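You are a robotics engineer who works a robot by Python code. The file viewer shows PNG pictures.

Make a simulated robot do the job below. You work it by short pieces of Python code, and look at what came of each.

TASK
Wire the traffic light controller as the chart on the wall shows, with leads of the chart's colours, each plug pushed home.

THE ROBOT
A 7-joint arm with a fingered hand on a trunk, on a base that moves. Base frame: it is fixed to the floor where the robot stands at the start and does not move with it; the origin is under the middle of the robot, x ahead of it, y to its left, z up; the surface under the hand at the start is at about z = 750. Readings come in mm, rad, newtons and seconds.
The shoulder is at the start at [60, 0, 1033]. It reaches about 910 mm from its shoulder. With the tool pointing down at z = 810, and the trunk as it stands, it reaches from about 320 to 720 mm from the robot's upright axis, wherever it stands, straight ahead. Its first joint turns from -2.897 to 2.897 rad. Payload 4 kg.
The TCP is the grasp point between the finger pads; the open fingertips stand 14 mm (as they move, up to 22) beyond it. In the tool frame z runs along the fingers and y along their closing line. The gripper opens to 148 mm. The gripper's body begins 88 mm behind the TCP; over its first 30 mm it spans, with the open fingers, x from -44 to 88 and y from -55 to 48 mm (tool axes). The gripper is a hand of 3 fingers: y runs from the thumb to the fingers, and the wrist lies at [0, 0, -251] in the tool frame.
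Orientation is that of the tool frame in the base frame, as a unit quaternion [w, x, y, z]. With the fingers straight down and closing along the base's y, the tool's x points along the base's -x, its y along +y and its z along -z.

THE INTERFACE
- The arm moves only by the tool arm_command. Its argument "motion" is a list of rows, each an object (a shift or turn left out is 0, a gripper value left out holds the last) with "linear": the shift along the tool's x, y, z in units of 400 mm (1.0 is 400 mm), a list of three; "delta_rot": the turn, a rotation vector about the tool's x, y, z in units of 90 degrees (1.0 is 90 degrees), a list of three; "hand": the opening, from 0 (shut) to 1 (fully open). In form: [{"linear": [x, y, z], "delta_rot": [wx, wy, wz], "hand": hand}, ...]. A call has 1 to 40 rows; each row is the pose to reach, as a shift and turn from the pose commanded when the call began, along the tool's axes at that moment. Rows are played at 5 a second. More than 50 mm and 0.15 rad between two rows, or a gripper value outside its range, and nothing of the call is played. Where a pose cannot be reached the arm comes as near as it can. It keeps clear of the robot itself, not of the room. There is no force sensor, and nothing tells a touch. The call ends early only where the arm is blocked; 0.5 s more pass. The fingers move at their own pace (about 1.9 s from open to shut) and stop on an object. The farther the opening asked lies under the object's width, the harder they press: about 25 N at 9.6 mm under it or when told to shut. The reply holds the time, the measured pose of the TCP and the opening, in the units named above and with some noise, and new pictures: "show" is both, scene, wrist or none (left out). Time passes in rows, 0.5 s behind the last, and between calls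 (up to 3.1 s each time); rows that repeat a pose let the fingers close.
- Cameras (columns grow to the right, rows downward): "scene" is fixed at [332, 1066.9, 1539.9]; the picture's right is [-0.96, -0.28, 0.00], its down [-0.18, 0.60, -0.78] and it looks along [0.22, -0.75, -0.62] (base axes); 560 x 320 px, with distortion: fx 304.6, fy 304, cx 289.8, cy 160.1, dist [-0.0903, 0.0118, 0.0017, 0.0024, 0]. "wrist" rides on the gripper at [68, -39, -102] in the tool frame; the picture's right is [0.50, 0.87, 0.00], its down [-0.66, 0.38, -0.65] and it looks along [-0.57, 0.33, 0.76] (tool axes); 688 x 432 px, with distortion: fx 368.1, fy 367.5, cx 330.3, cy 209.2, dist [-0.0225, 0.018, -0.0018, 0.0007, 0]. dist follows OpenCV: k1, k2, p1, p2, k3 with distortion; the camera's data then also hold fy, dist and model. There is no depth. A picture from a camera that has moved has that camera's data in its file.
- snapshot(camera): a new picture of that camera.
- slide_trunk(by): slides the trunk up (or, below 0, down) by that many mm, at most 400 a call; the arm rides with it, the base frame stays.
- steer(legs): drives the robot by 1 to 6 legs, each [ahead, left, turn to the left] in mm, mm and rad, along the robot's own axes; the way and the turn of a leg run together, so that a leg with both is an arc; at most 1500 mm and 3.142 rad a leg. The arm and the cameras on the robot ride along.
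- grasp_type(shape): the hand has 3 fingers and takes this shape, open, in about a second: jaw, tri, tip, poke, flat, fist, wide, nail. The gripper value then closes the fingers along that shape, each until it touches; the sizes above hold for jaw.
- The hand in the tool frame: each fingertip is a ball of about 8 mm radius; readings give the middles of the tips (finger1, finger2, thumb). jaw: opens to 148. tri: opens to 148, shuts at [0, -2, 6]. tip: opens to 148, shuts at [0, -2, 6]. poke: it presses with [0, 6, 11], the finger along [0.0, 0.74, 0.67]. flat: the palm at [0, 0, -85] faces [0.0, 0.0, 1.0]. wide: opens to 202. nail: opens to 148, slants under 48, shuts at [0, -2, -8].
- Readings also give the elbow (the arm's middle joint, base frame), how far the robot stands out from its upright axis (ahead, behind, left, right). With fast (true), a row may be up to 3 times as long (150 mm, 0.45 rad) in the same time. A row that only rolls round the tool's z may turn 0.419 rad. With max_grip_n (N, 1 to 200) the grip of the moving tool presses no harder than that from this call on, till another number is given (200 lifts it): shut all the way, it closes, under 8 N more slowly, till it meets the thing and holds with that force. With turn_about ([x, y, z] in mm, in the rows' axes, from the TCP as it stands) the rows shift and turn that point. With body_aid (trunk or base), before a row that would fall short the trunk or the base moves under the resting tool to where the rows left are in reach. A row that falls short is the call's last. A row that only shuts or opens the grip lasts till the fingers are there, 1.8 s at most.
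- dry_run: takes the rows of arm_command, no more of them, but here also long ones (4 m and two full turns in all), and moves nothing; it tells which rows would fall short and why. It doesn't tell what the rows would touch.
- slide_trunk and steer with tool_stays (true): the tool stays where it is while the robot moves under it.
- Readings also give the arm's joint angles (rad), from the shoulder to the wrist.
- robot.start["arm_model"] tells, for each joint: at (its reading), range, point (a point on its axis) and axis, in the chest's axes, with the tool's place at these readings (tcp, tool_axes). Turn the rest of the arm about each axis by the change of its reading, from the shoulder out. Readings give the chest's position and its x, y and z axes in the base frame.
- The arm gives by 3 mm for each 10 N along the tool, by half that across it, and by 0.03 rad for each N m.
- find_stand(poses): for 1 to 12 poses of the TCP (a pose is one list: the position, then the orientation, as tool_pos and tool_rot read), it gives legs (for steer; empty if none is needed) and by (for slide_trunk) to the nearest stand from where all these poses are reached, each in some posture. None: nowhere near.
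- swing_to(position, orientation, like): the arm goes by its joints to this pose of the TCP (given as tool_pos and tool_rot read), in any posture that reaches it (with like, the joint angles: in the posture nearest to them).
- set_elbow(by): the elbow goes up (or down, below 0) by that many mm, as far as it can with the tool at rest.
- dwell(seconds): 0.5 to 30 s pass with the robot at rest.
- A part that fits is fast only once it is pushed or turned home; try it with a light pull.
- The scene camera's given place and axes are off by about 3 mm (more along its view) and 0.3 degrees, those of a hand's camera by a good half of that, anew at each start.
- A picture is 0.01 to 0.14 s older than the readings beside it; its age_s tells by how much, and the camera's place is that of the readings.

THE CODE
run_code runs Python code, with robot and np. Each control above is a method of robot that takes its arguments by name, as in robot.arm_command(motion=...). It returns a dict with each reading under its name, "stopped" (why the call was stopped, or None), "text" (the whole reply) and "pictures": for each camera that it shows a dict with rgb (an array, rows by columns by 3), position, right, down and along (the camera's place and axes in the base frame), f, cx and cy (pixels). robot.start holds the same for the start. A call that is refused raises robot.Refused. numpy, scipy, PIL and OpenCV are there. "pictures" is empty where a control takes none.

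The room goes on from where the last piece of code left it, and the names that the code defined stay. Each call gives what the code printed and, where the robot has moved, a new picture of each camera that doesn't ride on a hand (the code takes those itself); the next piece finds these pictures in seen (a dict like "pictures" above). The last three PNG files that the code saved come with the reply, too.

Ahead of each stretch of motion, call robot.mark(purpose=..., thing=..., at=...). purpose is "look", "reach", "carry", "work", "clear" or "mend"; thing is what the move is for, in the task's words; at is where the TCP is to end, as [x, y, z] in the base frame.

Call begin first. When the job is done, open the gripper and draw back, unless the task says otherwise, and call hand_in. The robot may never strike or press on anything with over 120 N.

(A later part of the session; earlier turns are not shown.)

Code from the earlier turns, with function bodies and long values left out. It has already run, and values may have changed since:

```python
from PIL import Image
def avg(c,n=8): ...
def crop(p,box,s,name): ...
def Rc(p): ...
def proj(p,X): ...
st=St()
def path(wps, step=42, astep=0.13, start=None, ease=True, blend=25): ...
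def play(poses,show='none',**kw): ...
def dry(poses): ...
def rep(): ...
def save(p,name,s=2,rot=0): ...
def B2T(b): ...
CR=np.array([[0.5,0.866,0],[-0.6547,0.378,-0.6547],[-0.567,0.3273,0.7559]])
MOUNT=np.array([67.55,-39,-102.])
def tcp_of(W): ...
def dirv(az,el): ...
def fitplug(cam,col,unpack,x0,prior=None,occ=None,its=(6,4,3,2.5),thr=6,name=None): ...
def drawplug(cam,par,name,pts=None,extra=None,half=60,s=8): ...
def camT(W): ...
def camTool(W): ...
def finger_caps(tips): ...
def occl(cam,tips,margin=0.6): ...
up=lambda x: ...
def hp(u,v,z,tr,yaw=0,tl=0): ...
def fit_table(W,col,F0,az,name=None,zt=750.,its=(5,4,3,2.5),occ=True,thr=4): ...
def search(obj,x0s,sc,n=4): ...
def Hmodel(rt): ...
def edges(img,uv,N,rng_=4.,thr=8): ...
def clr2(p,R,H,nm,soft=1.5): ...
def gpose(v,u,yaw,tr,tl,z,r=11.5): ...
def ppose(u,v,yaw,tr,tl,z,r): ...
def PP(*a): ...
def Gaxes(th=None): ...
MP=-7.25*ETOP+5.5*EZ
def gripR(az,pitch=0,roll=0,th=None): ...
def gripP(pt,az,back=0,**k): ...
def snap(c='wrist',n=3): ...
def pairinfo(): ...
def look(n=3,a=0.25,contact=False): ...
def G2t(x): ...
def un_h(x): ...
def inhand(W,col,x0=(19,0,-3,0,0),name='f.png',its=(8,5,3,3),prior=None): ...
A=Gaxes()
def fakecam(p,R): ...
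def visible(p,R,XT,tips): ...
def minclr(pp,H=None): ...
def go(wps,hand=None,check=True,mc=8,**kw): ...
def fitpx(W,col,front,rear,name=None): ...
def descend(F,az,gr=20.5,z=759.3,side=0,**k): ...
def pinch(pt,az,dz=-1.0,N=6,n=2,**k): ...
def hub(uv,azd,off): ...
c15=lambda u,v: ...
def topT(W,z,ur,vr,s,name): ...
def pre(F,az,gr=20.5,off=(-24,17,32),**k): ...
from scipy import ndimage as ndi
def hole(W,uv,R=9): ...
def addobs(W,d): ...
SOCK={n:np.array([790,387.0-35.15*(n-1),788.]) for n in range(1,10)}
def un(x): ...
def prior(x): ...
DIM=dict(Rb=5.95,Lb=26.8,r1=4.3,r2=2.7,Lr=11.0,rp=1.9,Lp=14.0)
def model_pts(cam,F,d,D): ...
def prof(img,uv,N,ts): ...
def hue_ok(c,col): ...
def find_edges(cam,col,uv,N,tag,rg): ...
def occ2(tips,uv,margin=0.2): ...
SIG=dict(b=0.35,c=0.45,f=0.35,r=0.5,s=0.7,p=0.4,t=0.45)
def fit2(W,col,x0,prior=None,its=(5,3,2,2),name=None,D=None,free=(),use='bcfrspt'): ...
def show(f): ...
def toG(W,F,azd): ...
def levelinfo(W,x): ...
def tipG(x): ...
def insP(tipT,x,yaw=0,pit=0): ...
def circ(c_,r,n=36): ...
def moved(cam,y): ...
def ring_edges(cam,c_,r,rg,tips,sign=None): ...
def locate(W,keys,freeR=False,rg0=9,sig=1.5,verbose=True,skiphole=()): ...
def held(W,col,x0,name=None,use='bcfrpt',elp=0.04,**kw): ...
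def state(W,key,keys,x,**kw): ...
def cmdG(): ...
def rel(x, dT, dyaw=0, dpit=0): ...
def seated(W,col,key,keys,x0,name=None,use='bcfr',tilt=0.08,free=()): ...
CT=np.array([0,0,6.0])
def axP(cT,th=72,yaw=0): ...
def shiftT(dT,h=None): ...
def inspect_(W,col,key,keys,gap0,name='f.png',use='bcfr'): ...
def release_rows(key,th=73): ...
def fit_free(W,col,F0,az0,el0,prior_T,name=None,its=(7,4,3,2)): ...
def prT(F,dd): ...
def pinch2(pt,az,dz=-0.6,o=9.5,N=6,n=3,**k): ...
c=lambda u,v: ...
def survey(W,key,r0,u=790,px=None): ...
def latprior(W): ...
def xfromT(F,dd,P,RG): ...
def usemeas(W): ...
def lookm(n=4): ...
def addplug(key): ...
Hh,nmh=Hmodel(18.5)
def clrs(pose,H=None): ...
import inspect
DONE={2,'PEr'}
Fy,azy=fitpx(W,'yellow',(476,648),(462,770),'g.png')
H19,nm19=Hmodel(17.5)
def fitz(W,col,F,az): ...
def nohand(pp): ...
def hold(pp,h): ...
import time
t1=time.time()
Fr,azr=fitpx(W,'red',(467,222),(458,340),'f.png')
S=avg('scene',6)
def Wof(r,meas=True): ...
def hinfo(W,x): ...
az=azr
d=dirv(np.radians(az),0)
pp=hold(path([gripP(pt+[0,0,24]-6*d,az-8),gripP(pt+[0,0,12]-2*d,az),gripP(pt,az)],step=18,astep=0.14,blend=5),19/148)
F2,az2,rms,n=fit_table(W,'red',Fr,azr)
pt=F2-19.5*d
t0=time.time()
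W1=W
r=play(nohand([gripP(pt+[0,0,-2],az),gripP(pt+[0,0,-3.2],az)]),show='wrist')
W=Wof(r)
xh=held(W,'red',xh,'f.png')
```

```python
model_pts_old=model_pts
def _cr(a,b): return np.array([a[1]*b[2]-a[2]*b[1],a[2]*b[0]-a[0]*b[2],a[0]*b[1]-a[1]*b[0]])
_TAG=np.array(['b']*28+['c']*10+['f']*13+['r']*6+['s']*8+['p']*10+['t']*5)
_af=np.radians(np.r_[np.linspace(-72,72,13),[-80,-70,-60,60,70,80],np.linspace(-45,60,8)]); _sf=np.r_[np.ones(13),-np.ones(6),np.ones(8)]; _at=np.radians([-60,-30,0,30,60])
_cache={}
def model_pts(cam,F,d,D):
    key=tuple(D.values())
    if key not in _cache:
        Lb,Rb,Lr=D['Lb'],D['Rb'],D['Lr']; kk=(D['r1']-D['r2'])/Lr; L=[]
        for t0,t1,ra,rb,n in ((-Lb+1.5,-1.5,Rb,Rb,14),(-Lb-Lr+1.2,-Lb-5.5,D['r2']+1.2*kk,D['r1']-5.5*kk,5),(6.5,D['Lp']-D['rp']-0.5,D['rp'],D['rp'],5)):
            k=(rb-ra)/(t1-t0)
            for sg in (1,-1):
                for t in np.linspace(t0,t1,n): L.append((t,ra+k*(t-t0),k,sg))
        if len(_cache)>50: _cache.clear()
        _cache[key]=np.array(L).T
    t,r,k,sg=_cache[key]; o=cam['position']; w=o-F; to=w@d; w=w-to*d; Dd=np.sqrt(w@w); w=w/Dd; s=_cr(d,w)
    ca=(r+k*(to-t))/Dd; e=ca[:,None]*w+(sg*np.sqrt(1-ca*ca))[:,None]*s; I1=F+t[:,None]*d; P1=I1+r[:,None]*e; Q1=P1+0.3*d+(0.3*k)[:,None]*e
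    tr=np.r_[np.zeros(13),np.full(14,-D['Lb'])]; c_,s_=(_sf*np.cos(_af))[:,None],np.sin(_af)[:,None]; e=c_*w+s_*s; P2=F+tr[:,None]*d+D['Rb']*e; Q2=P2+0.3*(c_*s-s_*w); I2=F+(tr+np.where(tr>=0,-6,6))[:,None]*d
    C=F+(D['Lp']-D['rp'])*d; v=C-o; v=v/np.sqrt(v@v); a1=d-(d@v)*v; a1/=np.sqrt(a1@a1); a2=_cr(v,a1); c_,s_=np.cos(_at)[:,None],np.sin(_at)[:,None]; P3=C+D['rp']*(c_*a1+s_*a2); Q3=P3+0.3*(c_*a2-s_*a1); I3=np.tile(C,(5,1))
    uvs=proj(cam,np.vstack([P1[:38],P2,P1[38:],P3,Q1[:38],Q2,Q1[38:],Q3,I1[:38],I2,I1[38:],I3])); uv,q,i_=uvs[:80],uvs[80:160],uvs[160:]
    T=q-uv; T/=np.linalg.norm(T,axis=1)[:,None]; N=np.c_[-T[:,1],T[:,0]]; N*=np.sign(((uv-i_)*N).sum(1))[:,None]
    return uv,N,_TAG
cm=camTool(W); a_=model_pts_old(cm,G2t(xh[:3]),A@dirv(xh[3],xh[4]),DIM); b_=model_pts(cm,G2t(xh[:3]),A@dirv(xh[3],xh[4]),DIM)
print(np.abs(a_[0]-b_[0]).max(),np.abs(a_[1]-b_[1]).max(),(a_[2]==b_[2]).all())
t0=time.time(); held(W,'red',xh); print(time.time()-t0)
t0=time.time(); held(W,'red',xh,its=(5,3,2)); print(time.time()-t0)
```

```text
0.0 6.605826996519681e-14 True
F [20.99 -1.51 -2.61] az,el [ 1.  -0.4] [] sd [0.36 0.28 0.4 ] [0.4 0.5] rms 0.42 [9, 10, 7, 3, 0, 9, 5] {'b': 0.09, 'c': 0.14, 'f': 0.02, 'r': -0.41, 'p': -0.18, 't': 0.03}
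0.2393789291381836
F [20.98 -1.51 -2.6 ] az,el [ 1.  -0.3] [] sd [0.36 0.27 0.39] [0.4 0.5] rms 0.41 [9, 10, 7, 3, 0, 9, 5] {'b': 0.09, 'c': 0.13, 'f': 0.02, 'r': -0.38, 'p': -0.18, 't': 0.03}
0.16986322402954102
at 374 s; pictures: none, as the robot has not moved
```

```python
def heldq(W,col,x0,its=(6,3,2),elp=0.08,name=None):
    lp=latprior(W); x0=np.array(x0,float)
    f=fit2(W,col,x0,prior=lambda y:lp(y)+[(y[4]-x0[4])/elp],use='bcfrpt',name=name,its=its); show(f); n=f['n']
    return f['x'][:5],(n['b']+n['c']+n['f']+n['r']>=12 and f['rms']<0.9)
WS=[]
def insert(col,key,keys,xh,rows,depth=6.0,near=2.5):
    global WS; WS=[]; t0=time.time()
    r=play(rows,show='wrist'); W=Wof(r); WS.append(W); print(r['time_s'],pairinfo())
    if r.get('stopped'): return xh,None
    xh,ok=heldq(W,col,xh); hinfo(W,xh)
    if not ok: print('NO PLUG FIT'); return xh,None
    e,an,P,RG=state(W,key,keys,xh)
    if np.abs(e[1:]).max()>9: print('far off'); return xh,None
    dy=-an[0]*(0.7 if abs(an[0])>2 else 0); dp=-an[1]*(0.7 if abs(an[1])>2 else 0)
    q=rel(xh,np.array([-near,0,0])-e,dy,dp); pp=nohand(path([q],step=5,astep=0.07,ease=False))
    r=play(pp,show='wrist'); W=Wof(r); WS.append(W); print(r['time_s'],pairinfo())
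    xh,ok=heldq(W,col,xh,its=(4,2)); hinfo(W,xh)
    if not ok: print('NO PLUG FIT'); return xh,None
    e,an,P,RG=state(W,key,keys,xh)
    if np.abs(e[1:]).max()>4: print('still off'); return xh,None
    c=np.array([0,-e[1],-e[2]]); big=np.linalg.norm(c)>1.0
    rows2=([shiftT(c)] if big else [])+[shiftT(c+[dx,0,0]) for dx in np.linspace(0,depth-e[0],4)[1:]]
    r=play(rows2,show='wrist'); W=Wof(r); WS.append(W); print(r['time_s'],pairinfo(),'wall',round(time.time()-t0,1))
    return xh,W
def shots(name='m.png',box=(270,80,410,240),s=3.3):
    ims=[np.array(crop(W,box,s,'tmp.png')) for W in WS]; Image.fromarray(np.hstack(ims)).save(name)
xp=xh.copy(); xp[4]+=np.radians(3); xp[2]+=0.3
goal=insP(SOCK['AVr']+[-8,0.6,0.5],xp)
rows=[gripP(pt+[0,0,-0.5],az),gripP(pt+[0,0,3],az)]
rows=nohand(rows+path([gripP(pt+[-2,-1,14],az-5),goal],start=rows[-1],step=20,astep=0.13,blend=6))
print(len(rows),minclr(rows,Hmodel(13)[0]))
robot.mark(purpose='carry',thing='red lead, plug to AVENIDA red',at=goal[0].round(0).tolist())
xh,W=insert('red','AVr',['AVr'],xh,rows); shots(); save(WS[-1],'w.png',2)
```

```text
9 18.0
375.8 w 12.0 sep 23.4 top [7.5, -0.2, 14.1] f2 [1.2, -12.1, -0.2] th [0.8, 11.3, 0.3]
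F [21.76 -0.96 -3.13] az,el [2.5 2.2] [] sd [0.4  0.29 0.43] [0.4 0.5] rms 0.29 [8, 10, 7, 3, 0, 10, 5] {'b': 0.08, 'c': 0.25, 'f': 0.03, 'r': -0.57, 'p': 0.26, 't': 0.01}
   axis at pair [ 1.  -1.9 -3.9] h 4.0
holes ['AVr'] rings {'AVr': 31} shift [-0.65  0.04  0.28] rot [-0.2 -0.5 -2.3] [] rms 1.61
tip rel socket [-7.76  0.53 -0.72] plug yaw,pitch [ 1.4 -0.3]
376.4 w 12.0 sep 23.4 top [8.3, -0.8, 15.0] f2 [1.2, -12.1, -0.2] th [0.8, 11.3, 0.3]
F [22.01 -1.19 -3.25] az,el [2.1 2.7] [] sd [0.41 0.3  0.44] [0.4 0.6] rms 0.39 [9, 10, 7, 3, 0, 8, 5] {'b': 0.11, 'c': 0.23, 'f': -0.03, 'r': -0.63, 'p': 0.23, 't': -0.2}
   axis at pair [ 1.  -2.  -4.2] h 4.3
holes ['AVr'] rings {'AVr': 26} shift [-0.38 -0.52  0.02] rot [-0.6  1.4 -2.2] [] rms 3.24
tip rel socket [-2.17 -0.43 -0.39] plug yaw,pitch [1.1 0.2]
378.0 w 12.0 sep 22.8 top [8.3, -0.8, 15.0] f2 [-0.5, -11.5, 0.9] th [0.8, 11.3, 0.3] wall 13.7
at 378 s; pictures: scene, tmp.png, m.png, w.png
```

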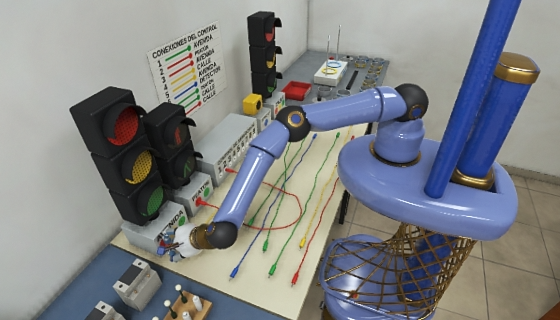

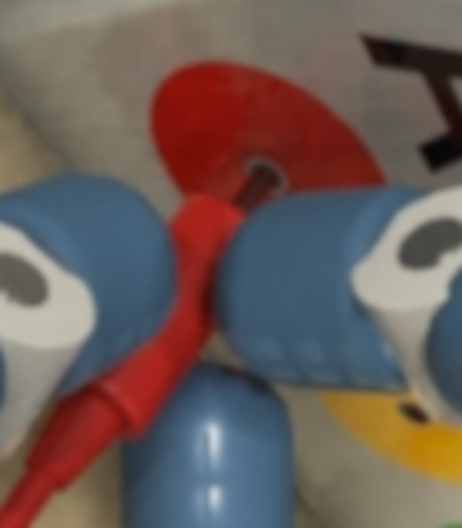

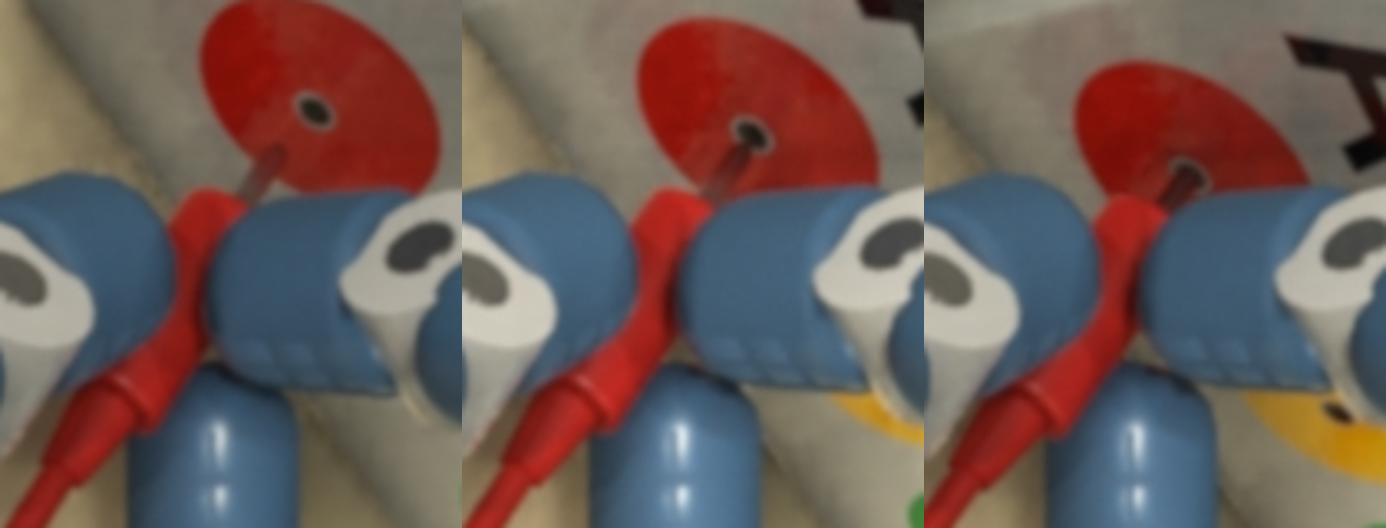

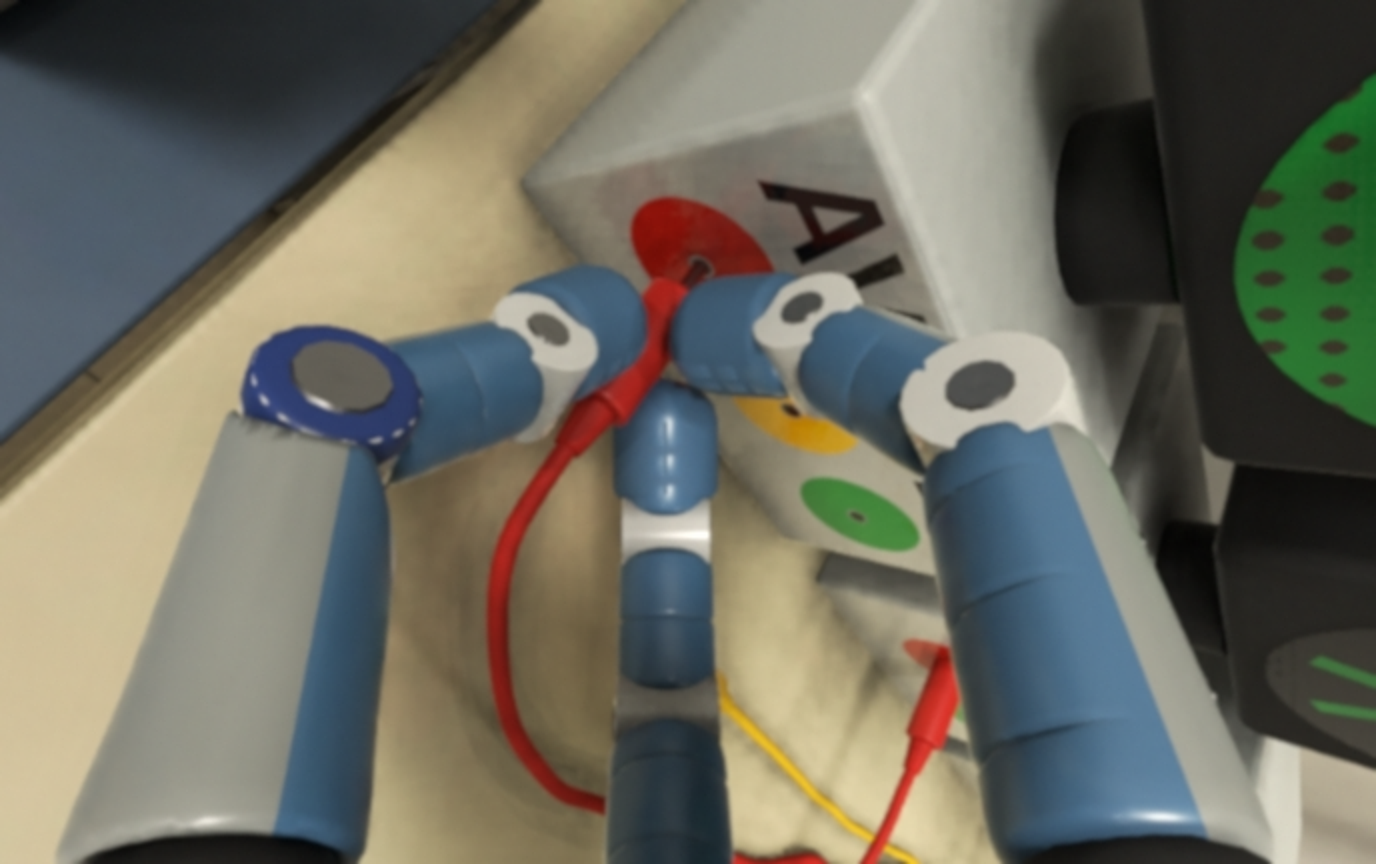

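```python
W=lookm(2); xs,gap,dd,P,RG=seated(W,'red','AVr',['AVr'],xh,'f.png'); print('lag',(P-cmdG()[0]).round(2)); rep()
```

```text
holes [] rings {'AVr': 20} shift [ 0.11 -1.48 -0.23] rot [-1.1 -1.4 -0.4] [] rms 0.26
F [21.25 -1.6  -3.84] az,el [1.1 4.1] [] sd [0.47 0.25 0.29] [1.2 1.8] rms 0.35 [9, 9, 7, 3, 0, 0, 0] {'b': 0.05, 'c': 0.06, 'f': -0.09, 'r': -0.84}
GAP 10.43 yaw,pitch [0.1 1.6] pair mid - axis [-0.   1.9  6. ] pair rel socket [-31.2   1.9   5.1]
lag [-2.3  -0.32 -0.45]
t 378.0 pos [817.1, 651.8, 801.6] err [-2.5  1.7 -1.1] rerr [-0.001 -0.002  0.   ] w 12.0 tips [[8.1, 5.6, 4.0], [-11.6, 6.6, 4.6], [0.0, -13.0, 6.0]] q [-0.571, 1.536, 0.813, 1.009, 0.99, -1.122, -0.091] base [171.8, 236.1, -0.092]
at 378 s; pictures: f.png
```

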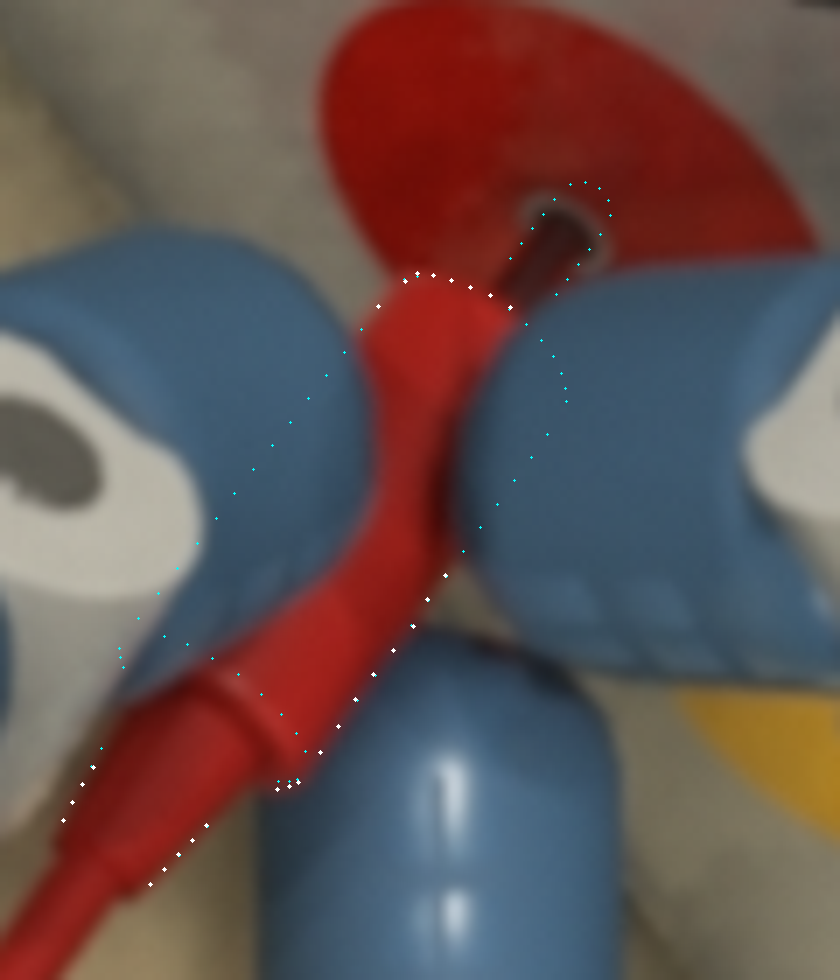

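```python
def regrip(col,key,keys,xs,th=72):
    global WS; WS=[]; h=22/148
    q=shiftT([-1.5,0,0],h)
    r=play([q,q],max_grip_n=200,show='wrist'); W=Wof(r); WS.append(W); print(r['time_s'],pairinfo())
    xs,gap,dd,P,RG=seated(W,col,key,keys,xs); off=P-cmdG()[0]; print('off',off.round(2))
    if not(0<gap<14.5): print('odd gap'); return None
    ax=SOCK[key]-[gap,0,0]*np.array([1,0,0])-19.5*dd+gap*(np.array([1,0,0])-dd/dd[0])*1.0
    off[0]=np.clip(off[0],-1,1)
    q=axP(ax-off,th); pp=hold(path([q],step=8,astep=0.11,ease=False),h)
    if minclr(pp,Hmodel(19)[0])<1: print('clr',clrs(q,Hmodel(19)[0]))
    play(pp)
    r=play([(q[0],q[1],0.)]*2,max_grip_n=20,show='wrist'); W=Wof(r); WS.append(W); print(r['time_s'],pairinfo())
    return inspect_(W,col,key,keys,gap)
robot.mark(purpose='work',thing='red lead, push the plug home in AVENIDA red',at=st.p.round(0).tolist())
out=regrip('red','AVr',['AVr'],xs); shots(); rep()
```

```text
378.9 w 19.1 sep 29.2 top [9.3, -0.1, 18.7] f2 [-0.9, -14.4, -2.7] th [0.2, 14.7, -1.0]
holes [] rings {'AVr': 20} shift [ 0.1  -1.28  0.04] rot [-1.2 -0.7 -2.2] [] rms 0.2
F [20.08 -1.62 -4.06] az,el [1.2 4.9] [] sd [0.4  0.21 0.26] [1.  1.5] rms 0.31 [13, 10, 8, 6, 0, 0, 0] {'b': 0.06, 'c': 0.27, 'f': -0.05, 'r': -0.45}
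GAP 11.29 yaw,pitch [0.1 2.4] pair mid - axis [0.  2.2 3.9] pair rel socket [-31.6   2.2   2.5]
off [-0.48 -0.29 -0.49]
381.5 w 9.8 sep 21.2 top [10.2, -0.2, 15.8] f2 [0.1, -10.7, 2.2] th [0.7, 10.4, 1.6]
holes [] rings {'AVr': 24} shift [-0.86 -1.32 -0.82] rot [-0.2  0.7 -1.7] [] rms 0.19
holes [] rings {'AVr': 24} shift [-0.86 -1.32 -0.82] rot [-0.2  0.7 -1.7] [] rms 0.19
F [22.43  0.69  1.51] az,el [  3.4 -13.9] [] sd [0.56 0.28 0.44] [1.2 1.3] rms 0.32 [4, 10, 8, 5, 0, 0, 0] {'b': -0.05, 'c': -0.2, 'f': -0.12, 'r': -0.46}
GAP 11.83 yaw,pitch [3.1 2. ] pair mid - axis [-0.   0.5 -5.1] pair rel socket [-33.1  -1.3  -6. ]
C rel socket [-30.26  -1.14  -1.15] lag [ 0.03 -1.31 -0.35]
t 381.5 pos [813.8, 648.0, 789.8] err [ 1.2 -0.5  0. ] rerr [ 0.006  0.    -0.   ] w 9.8 tips [[9.9, 5.9, 5.1], [-10.0, 6.6, 4.4], [0.4, -11.8, 5.2]] q [-0.684, 1.641, 0.642, 0.977, 0.724, -1.269, 0.218] base [171.9, 236.1, -0.092]
at 382 s; pictures: scene, f.png, tmp.png, m.png
```

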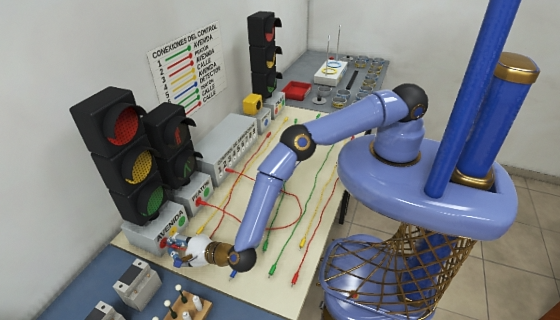

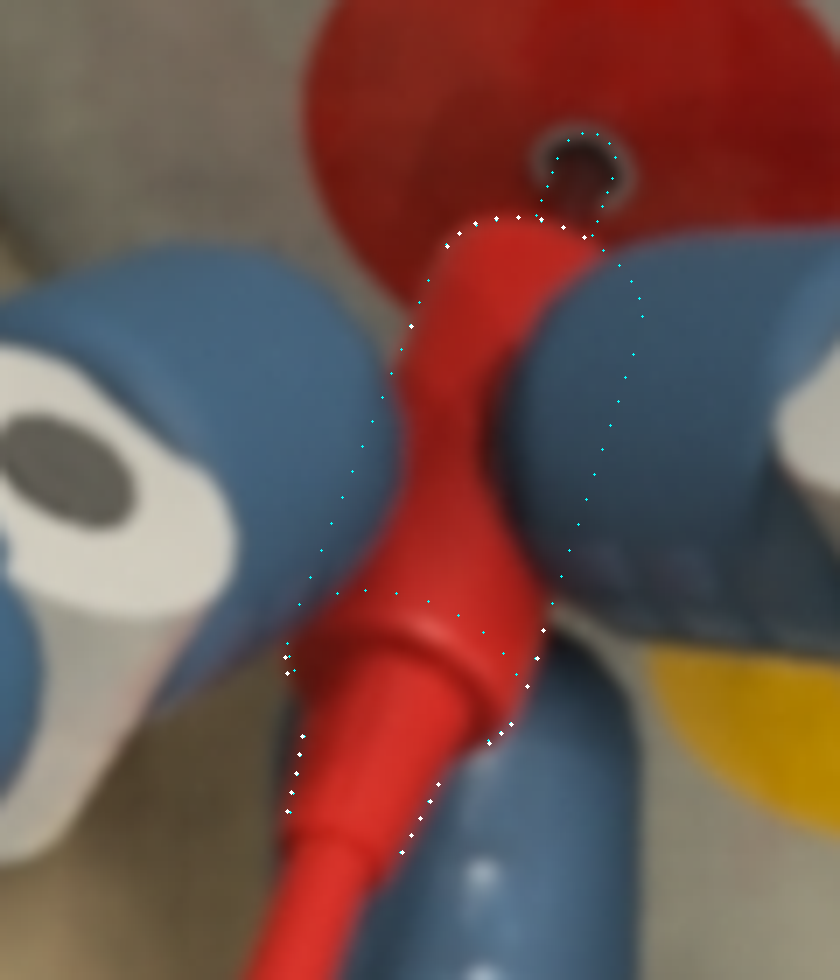

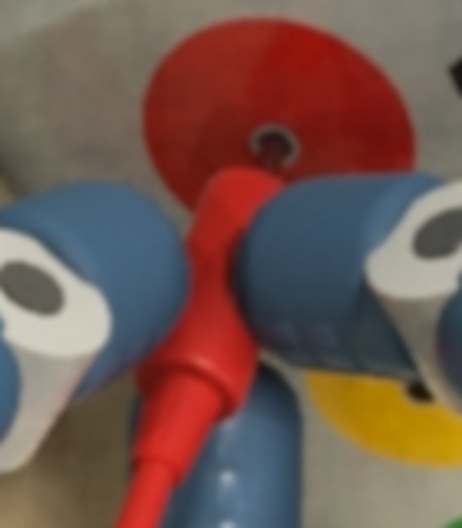

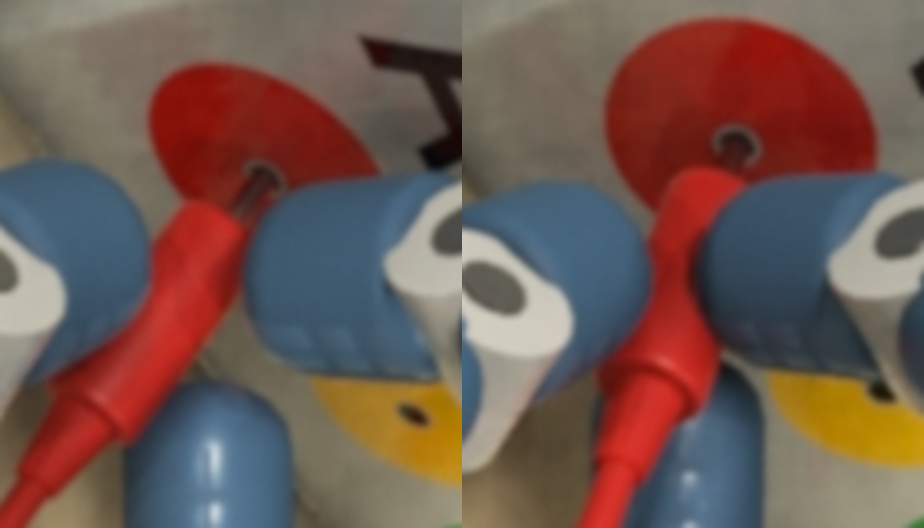

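```python
def Cof(P,RG): return P+RG@((CT-MP)@A)
def pushhome(col,key,keys,out,extra=11):
    global WS; WS=[]
    xs,gap,dd,P,RG=out; c=np.clip(SOCK[key]-Cof(P,RG),-2.5,2.5)*0.8; c[0]=0; D=gap+extra
    ts=[0.12,0.35,0.6,0.82,1,1]
    r=play([shiftT(c*min(1,t*3)+[D*t,0,0]) for t in ts],show='wrist'); W=Wof(r); WS.append(W); print(r['time_s'],pairinfo())
    W=lookm(2); return inspect_(W,col,key,keys,0.5)
out=pushhome('red','AVr',['AVr'],out); save(WS[-1],'w.png',2); rep()
```

```text
383.0 w 10.8 sep 19.0 top [8.9, -0.5, 15.1] f2 [-0.4, -9.7, 2.7] th [0.4, 9.3, 2.0]
holes [] rings {'AVr': 13} shift [ 0.29 -1.15 -0.24] rot [-0.5 -0.3 -1.5] [] rms 0.25
holes [] rings {'AVr': 13} shift [ 0.29 -1.15 -0.24] rot [-0.5 -0.3 -1.5] [] rms 0.25
F [20.88 -1.5   0.41] az,el [  0.4 -15. ] [] sd [0.29 0.17 0.19] [0.7 0.8] rms 0.23 [3, 10, 7, 4, 0, 0, 0] {'b': -0.46, 'c': -0.1, 'f': -0.07, 'r': -0.03}
GAP 0.12 yaw,pitch [0.4 0.9] pair mid - axis [-0.   1.4 -3.6] pair rel socket [-20.7   1.5  -3.9]
C rel socket [-17.36   1.66   0.62] lag [-9.9   0.57  0.5 ]
t 383.0 pos [825.1, 650.6, 790.4] err [-10.4   3.2  -0.3] rerr [0.005 0.003 0.001] w 10.8 tips [[8.6, 5.6, 4.4], [-9.4, 5.8, 3.7], [0.0, -10.7, 4.7]] q [-0.689, 1.662, 0.642, 0.899, 0.733, -1.218, 0.178] base [171.7, 236.0, -0.092]
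at 383 s; pictures: scene, f.png, w.png
```

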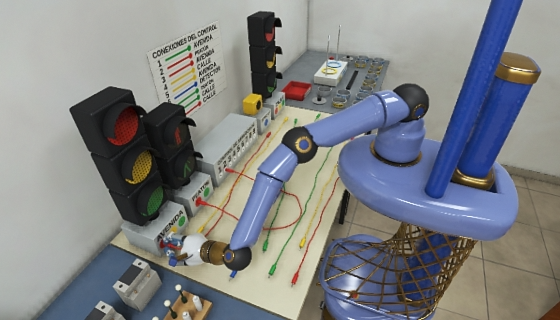

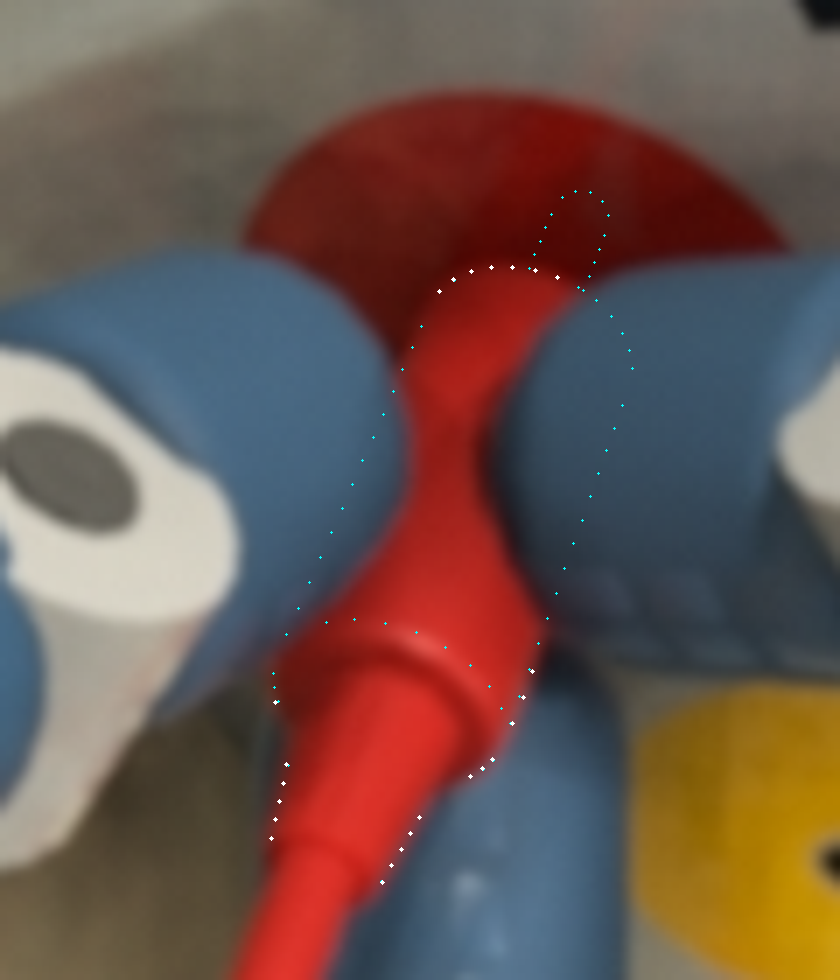

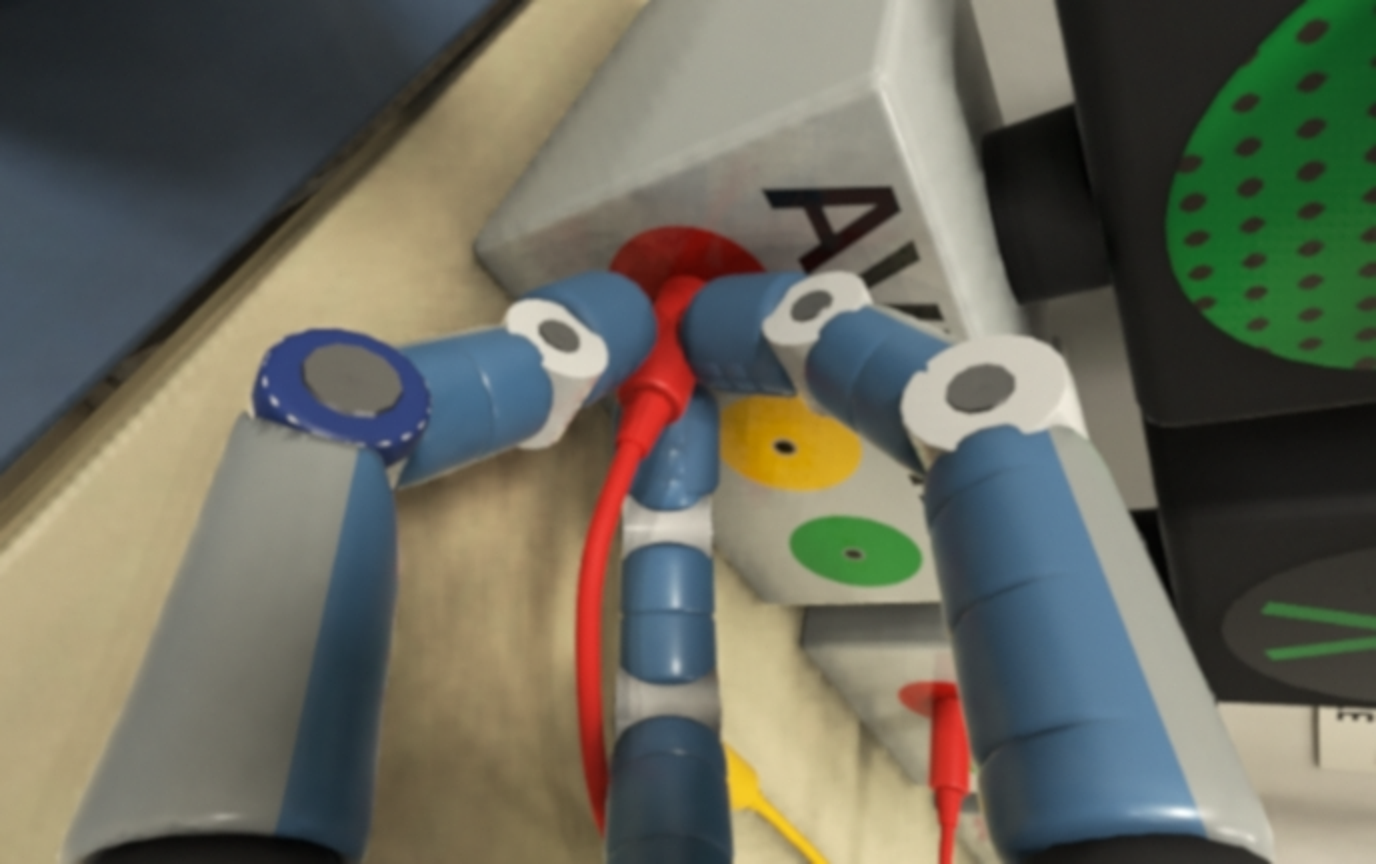

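```python
def pulltest(col,key,keys,out,over=3.0):
    xs,gap,dd,P,RG=out; lag=P-cmdG()[0]; D=lag[0]-over; c=np.clip(SOCK[key]-Cof(P,RG),-1.5,1.5)*0.4; c[0]=0
    r=play([shiftT(c*t+[D*t,0,0]) for t in (0.45,0.85,1,1)]); print(r['time_s'],pairinfo())
    W=lookm(2); global WS; WS=[W]; return inspect_(W,col,key,keys,0.5)
out=pulltest('red','AVr',['AVr'],out); W=WS[0]
print(survey(W,'AVy',17.1,u=790.3)); print(survey(W,'AVg',17.1,u=790.3)); save(W,'w.png',2)
```

```text
383.9 w 10.2 sep 19.1 top [9.8, -0.0, 15.6] f2 [1.5, -9.3, 2.7] th [0.3, 9.7, 1.6]
holes [] rings {'AVr': 15} shift [ 0.58 -1.15 -0.86] rot [-0.2  0.1 -1.5] [] rms 0.45
holes [] rings {'AVr': 15} shift [ 0.58 -1.15 -0.86] rot [-0.2  0.1 -1.5] [] rms 0.45
F [21.9   0.16  0.68] az,el [  2.1 -15.7] [] sd [0.26 0.13 0.24] [0.8 0.8] rms 0.25 [3, 10, 8, 4, 0, 0, 0] {'b': -0.31, 'c': -0.12, 'f': -0.02, 'r': -0.14}
GAP 0.78 yaw,pitch [2.  0.3] pair mid - axis [ 0.   0.8 -4.4] pair rel socket [-21.3   0.   -4.2]
C rel socket [-18.93  -0.21   0.26] lag [ 1.45 -0.68  0.38]
AVy [790.3  671.09 789.13] r 16.65 13 rms 0.55 cam [680.1 783.4 859.9]
(array([790.3       , 671.08621913, 789.12982276]), np.float64(16.653638739899883))
AVg [790.3  626.35 789.1 ] r 16.91 24 rms 0.36 cam [680.1 783.4 859.9]
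(array([790.3       , 626.35491192, 789.10248018]), np.float64(16.912393992583038))
at 384 s; pictures: scene, f.png, w.png
```

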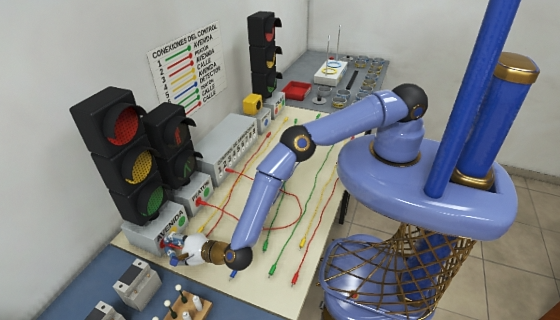

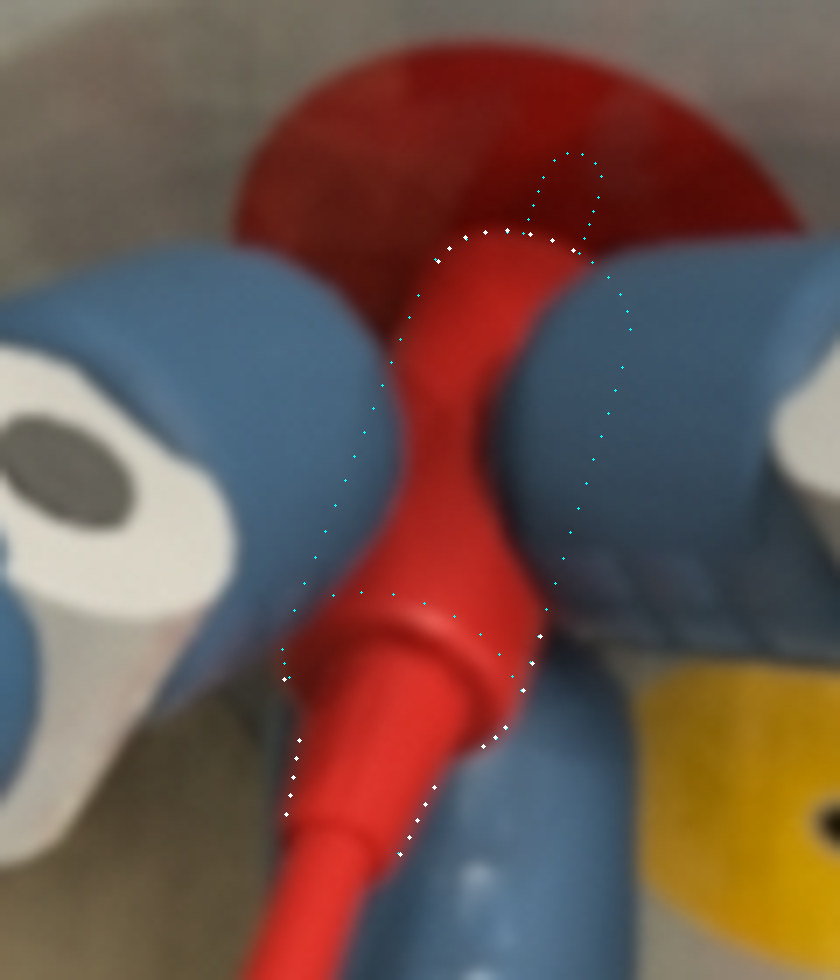

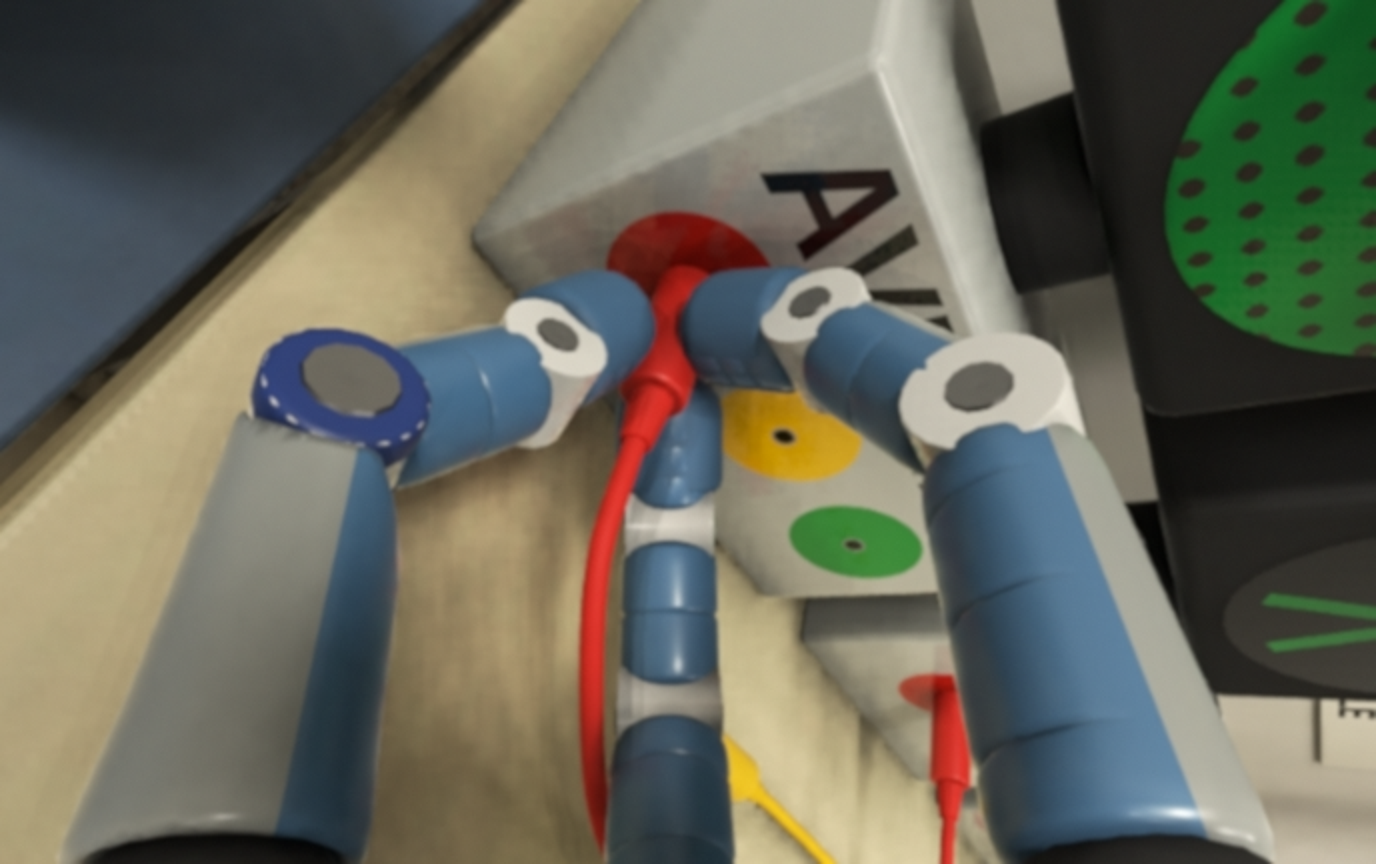

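```python
SOCK['AVy']=np.array([790.3,670.6,788.8]); SOCK['AVg']=np.array([790.3,625.6,788.8]); DONE.add('AVr'); addplug('AVr')
CORD={}
def cordpts(pts):
    pts=np.array(pts,float); L=np.r_[0,np.cumsum(np.linalg.norm(np.diff(pts,axis=0),axis=1))]; t=np.arange(0,L[-1],4); return np.array([np.interp(t,L,pts[:,k]) for k in range(3)]).T
def strand(key,dv=0):
    s_=SOCK[key]; return cordpts([[752,s_[1],788],[735,s_[1]+dv*0.03,786],[715,s_[1]+dv*0.12,780],[695,s_[1]+dv*0.3,770],[678,s_[1]+dv*0.6,760],[665,s_[1]+dv,753]])
CORD['PEr']=strand('PEr'); CORD[2]=strand(2); CORD['AVr']=strand('AVr',-60)
def cclr(pose,H=None):
    H=H19 if H is None else H; X=B2T(pose[0]+H[:,:3]@pose[1].T); out={}
    for k,c in CORD.items():
        D=np.linalg.norm(X[:,None]-c[None],axis=2)-H[:,3:4]-2; i=np.unravel_index(D.argmin(),D.shape)
        if D[i]<12: out[k]=(round(float(D[i]),1),str(nmh[i[0]]))
    return out
pt=Fy-19.5*dirv(np.radians(90),0); pt[2]=759
for pit in (-4,-8,-12):
    for az in (80,84,88): print(pit,az,clrs(gripP(pt,az,pitch=pit),H19),cclr(gripP(pt,az,pitch=pit)))
for pit in (-8,-14): print('insert',pit,clrs(gripP(SOCK['AVy']+[-28,0,4],0,pitch=pit),Hmodel(13)[0]))
print('axial',clrs(axP(SOCK['AVy']+[-17,0,0],72),Hmodel(13)[0]),clrs(axP(SOCK['AVy']+[-30,0,0],72),Hmodel(19)[0]),cclr(axP(SOCK['AVy']+[-30,0,0],72)))
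```

```text
-4 80 {'pe': (10.6, 'f2'), 'plugPEr': (-11.4, 'f2')} {'PEr': (-3.0, 'f2')}
-4 84 {'pe': (7.0, 'f2'), 'peV': (14.3, 'palm'), 'plugPEr': (-10.0, 'f2')} {'PEr': (1.0, 'f2')}
-4 88 {'pe': (3.6, 'f2'), 'peV': (5.3, 'palm'), 'plugPEr': (-8.0, 'f2')} {'PEr': (4.9, 'f2')}
-8 80 {'pe': (10.4, 'f2'), 'plugPEr': (-6.1, 'f2')} {'PEr': (1.8, 'f2')}
-8 84 {'pe': (6.9, 'f2'), 'peV': (9.5, 'palm'), 'plugPEr': (-5.1, 'f2')} {'PEr': (5.1, 'f2')}
-8 88 {'pe': (3.5, 'f2'), 'peV': (-0.4, 'palm'), 'plugPEr': (-3.6, 'f2')} {'PEr': (9.2, 'f2')}
-12 80 {'pe': (10.2, 'f2'), 'plugPEr': (-0.8, 'f2')} {'PEr': (6.9, 'f2')}
-12 84 {'pe': (6.7, 'f2'), 'peV': (7.3, 'palm'), 'plugPEr': (0.2, 'f2')} {'PEr': (9.8, 'f2')}
-12 88 {'pe': (3.5, 'f2'), 'peV': (-2.7, 'palm'), 'plugPEr': (1.6, 'f2')} {}
insert -8 {'av': (4.3, 'f1'), 'plugAVr': (9.8, 'th')}
insert -14 {'av': (2.8, 'f1'), 'plugAVr': (10.1, 'th')}
axial {'av': (3.2, 'f1'), 'plugAVr': (5.3, 'th')} {'av': (14.3, 'f1'), 'plugAVr': (9.3, 'th')} {'AVr': (-11.3, 'th')}
at 384 s; pictures: none, as the robot has not moved
```

```python
rr=release_rows('AVr',72)
az=83; pit=-14; pt=Fy-19*dirv(np.radians(90),0); pt[2]=759.6
g1=gripP(pt+[-2,0,15],az,pitch=pit)
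pp=hold(path([gripP([728,660,818],40,pitch=-8),gripP(pt+[-5,4,36],az-6,pitch=pit),g1],start=rr[-1][:2],step=35,astep=0.14,blend=10),19/148)
print(len(pp),minclr(pp,H19),[cclr(q) for q in pp],clrs(gripP(pt,az,pitch=pit),H19),dry(rr+pp)[:60])
```

```text
13 6.9 [{}, {}, {}, {}, {}, {}, {}, {}, {}, {}, {}, {}, {}] {'pe': (7.5, 'f2'), 'peV': (9.1, 'palm'), 'plugPEr': (3.3, 'f2')} every row is in reach
fingertips at the last pose, as now be
at 384 s; pictures: scene
```

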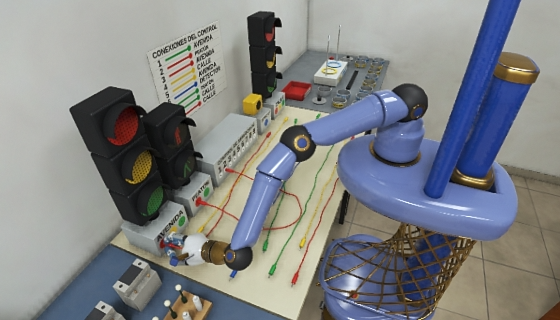

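```python
robot.mark(purpose='clear',thing='red lead, plug in AVENIDA red',at=rr[-1][0].round(0).tolist())
play(rr,max_grip_n=200)
robot.mark(purpose='reach',thing='yellow lead for AVENIDA, left plug',at=g1[0].round(0).tolist())
play(pp); rep(); W=look(3); save(W,'w.png',2); print(W['res'])
F2,az2,rms,n=fit_table(W,'yellow',Fy,azy,'f.png'); print(F2.round(1),az2,rms,n)
```

```text
t 389.0 pos [782.9, 548.3, 783.7] err [-0.7 -0.5  0.2] rerr [ 0.003  0.001 -0.   ] w 18.1 tips [[14.7, 8.5, 6.5], [-15.3, 9.6, 6.2], [0.1, -17.0, 6.0]] q [0.049, 1.375, 0.71, 1.332, 0.079, 0.337, -0.417] base [171.9, 236.1, -0.092]
[-0.6830314  -0.0108173   0.81937374]
[736.8 632.3 756. ] 89.39818516470517 0.2419422687168752 27
at 389 s; pictures: scene, w.png, f.png
```

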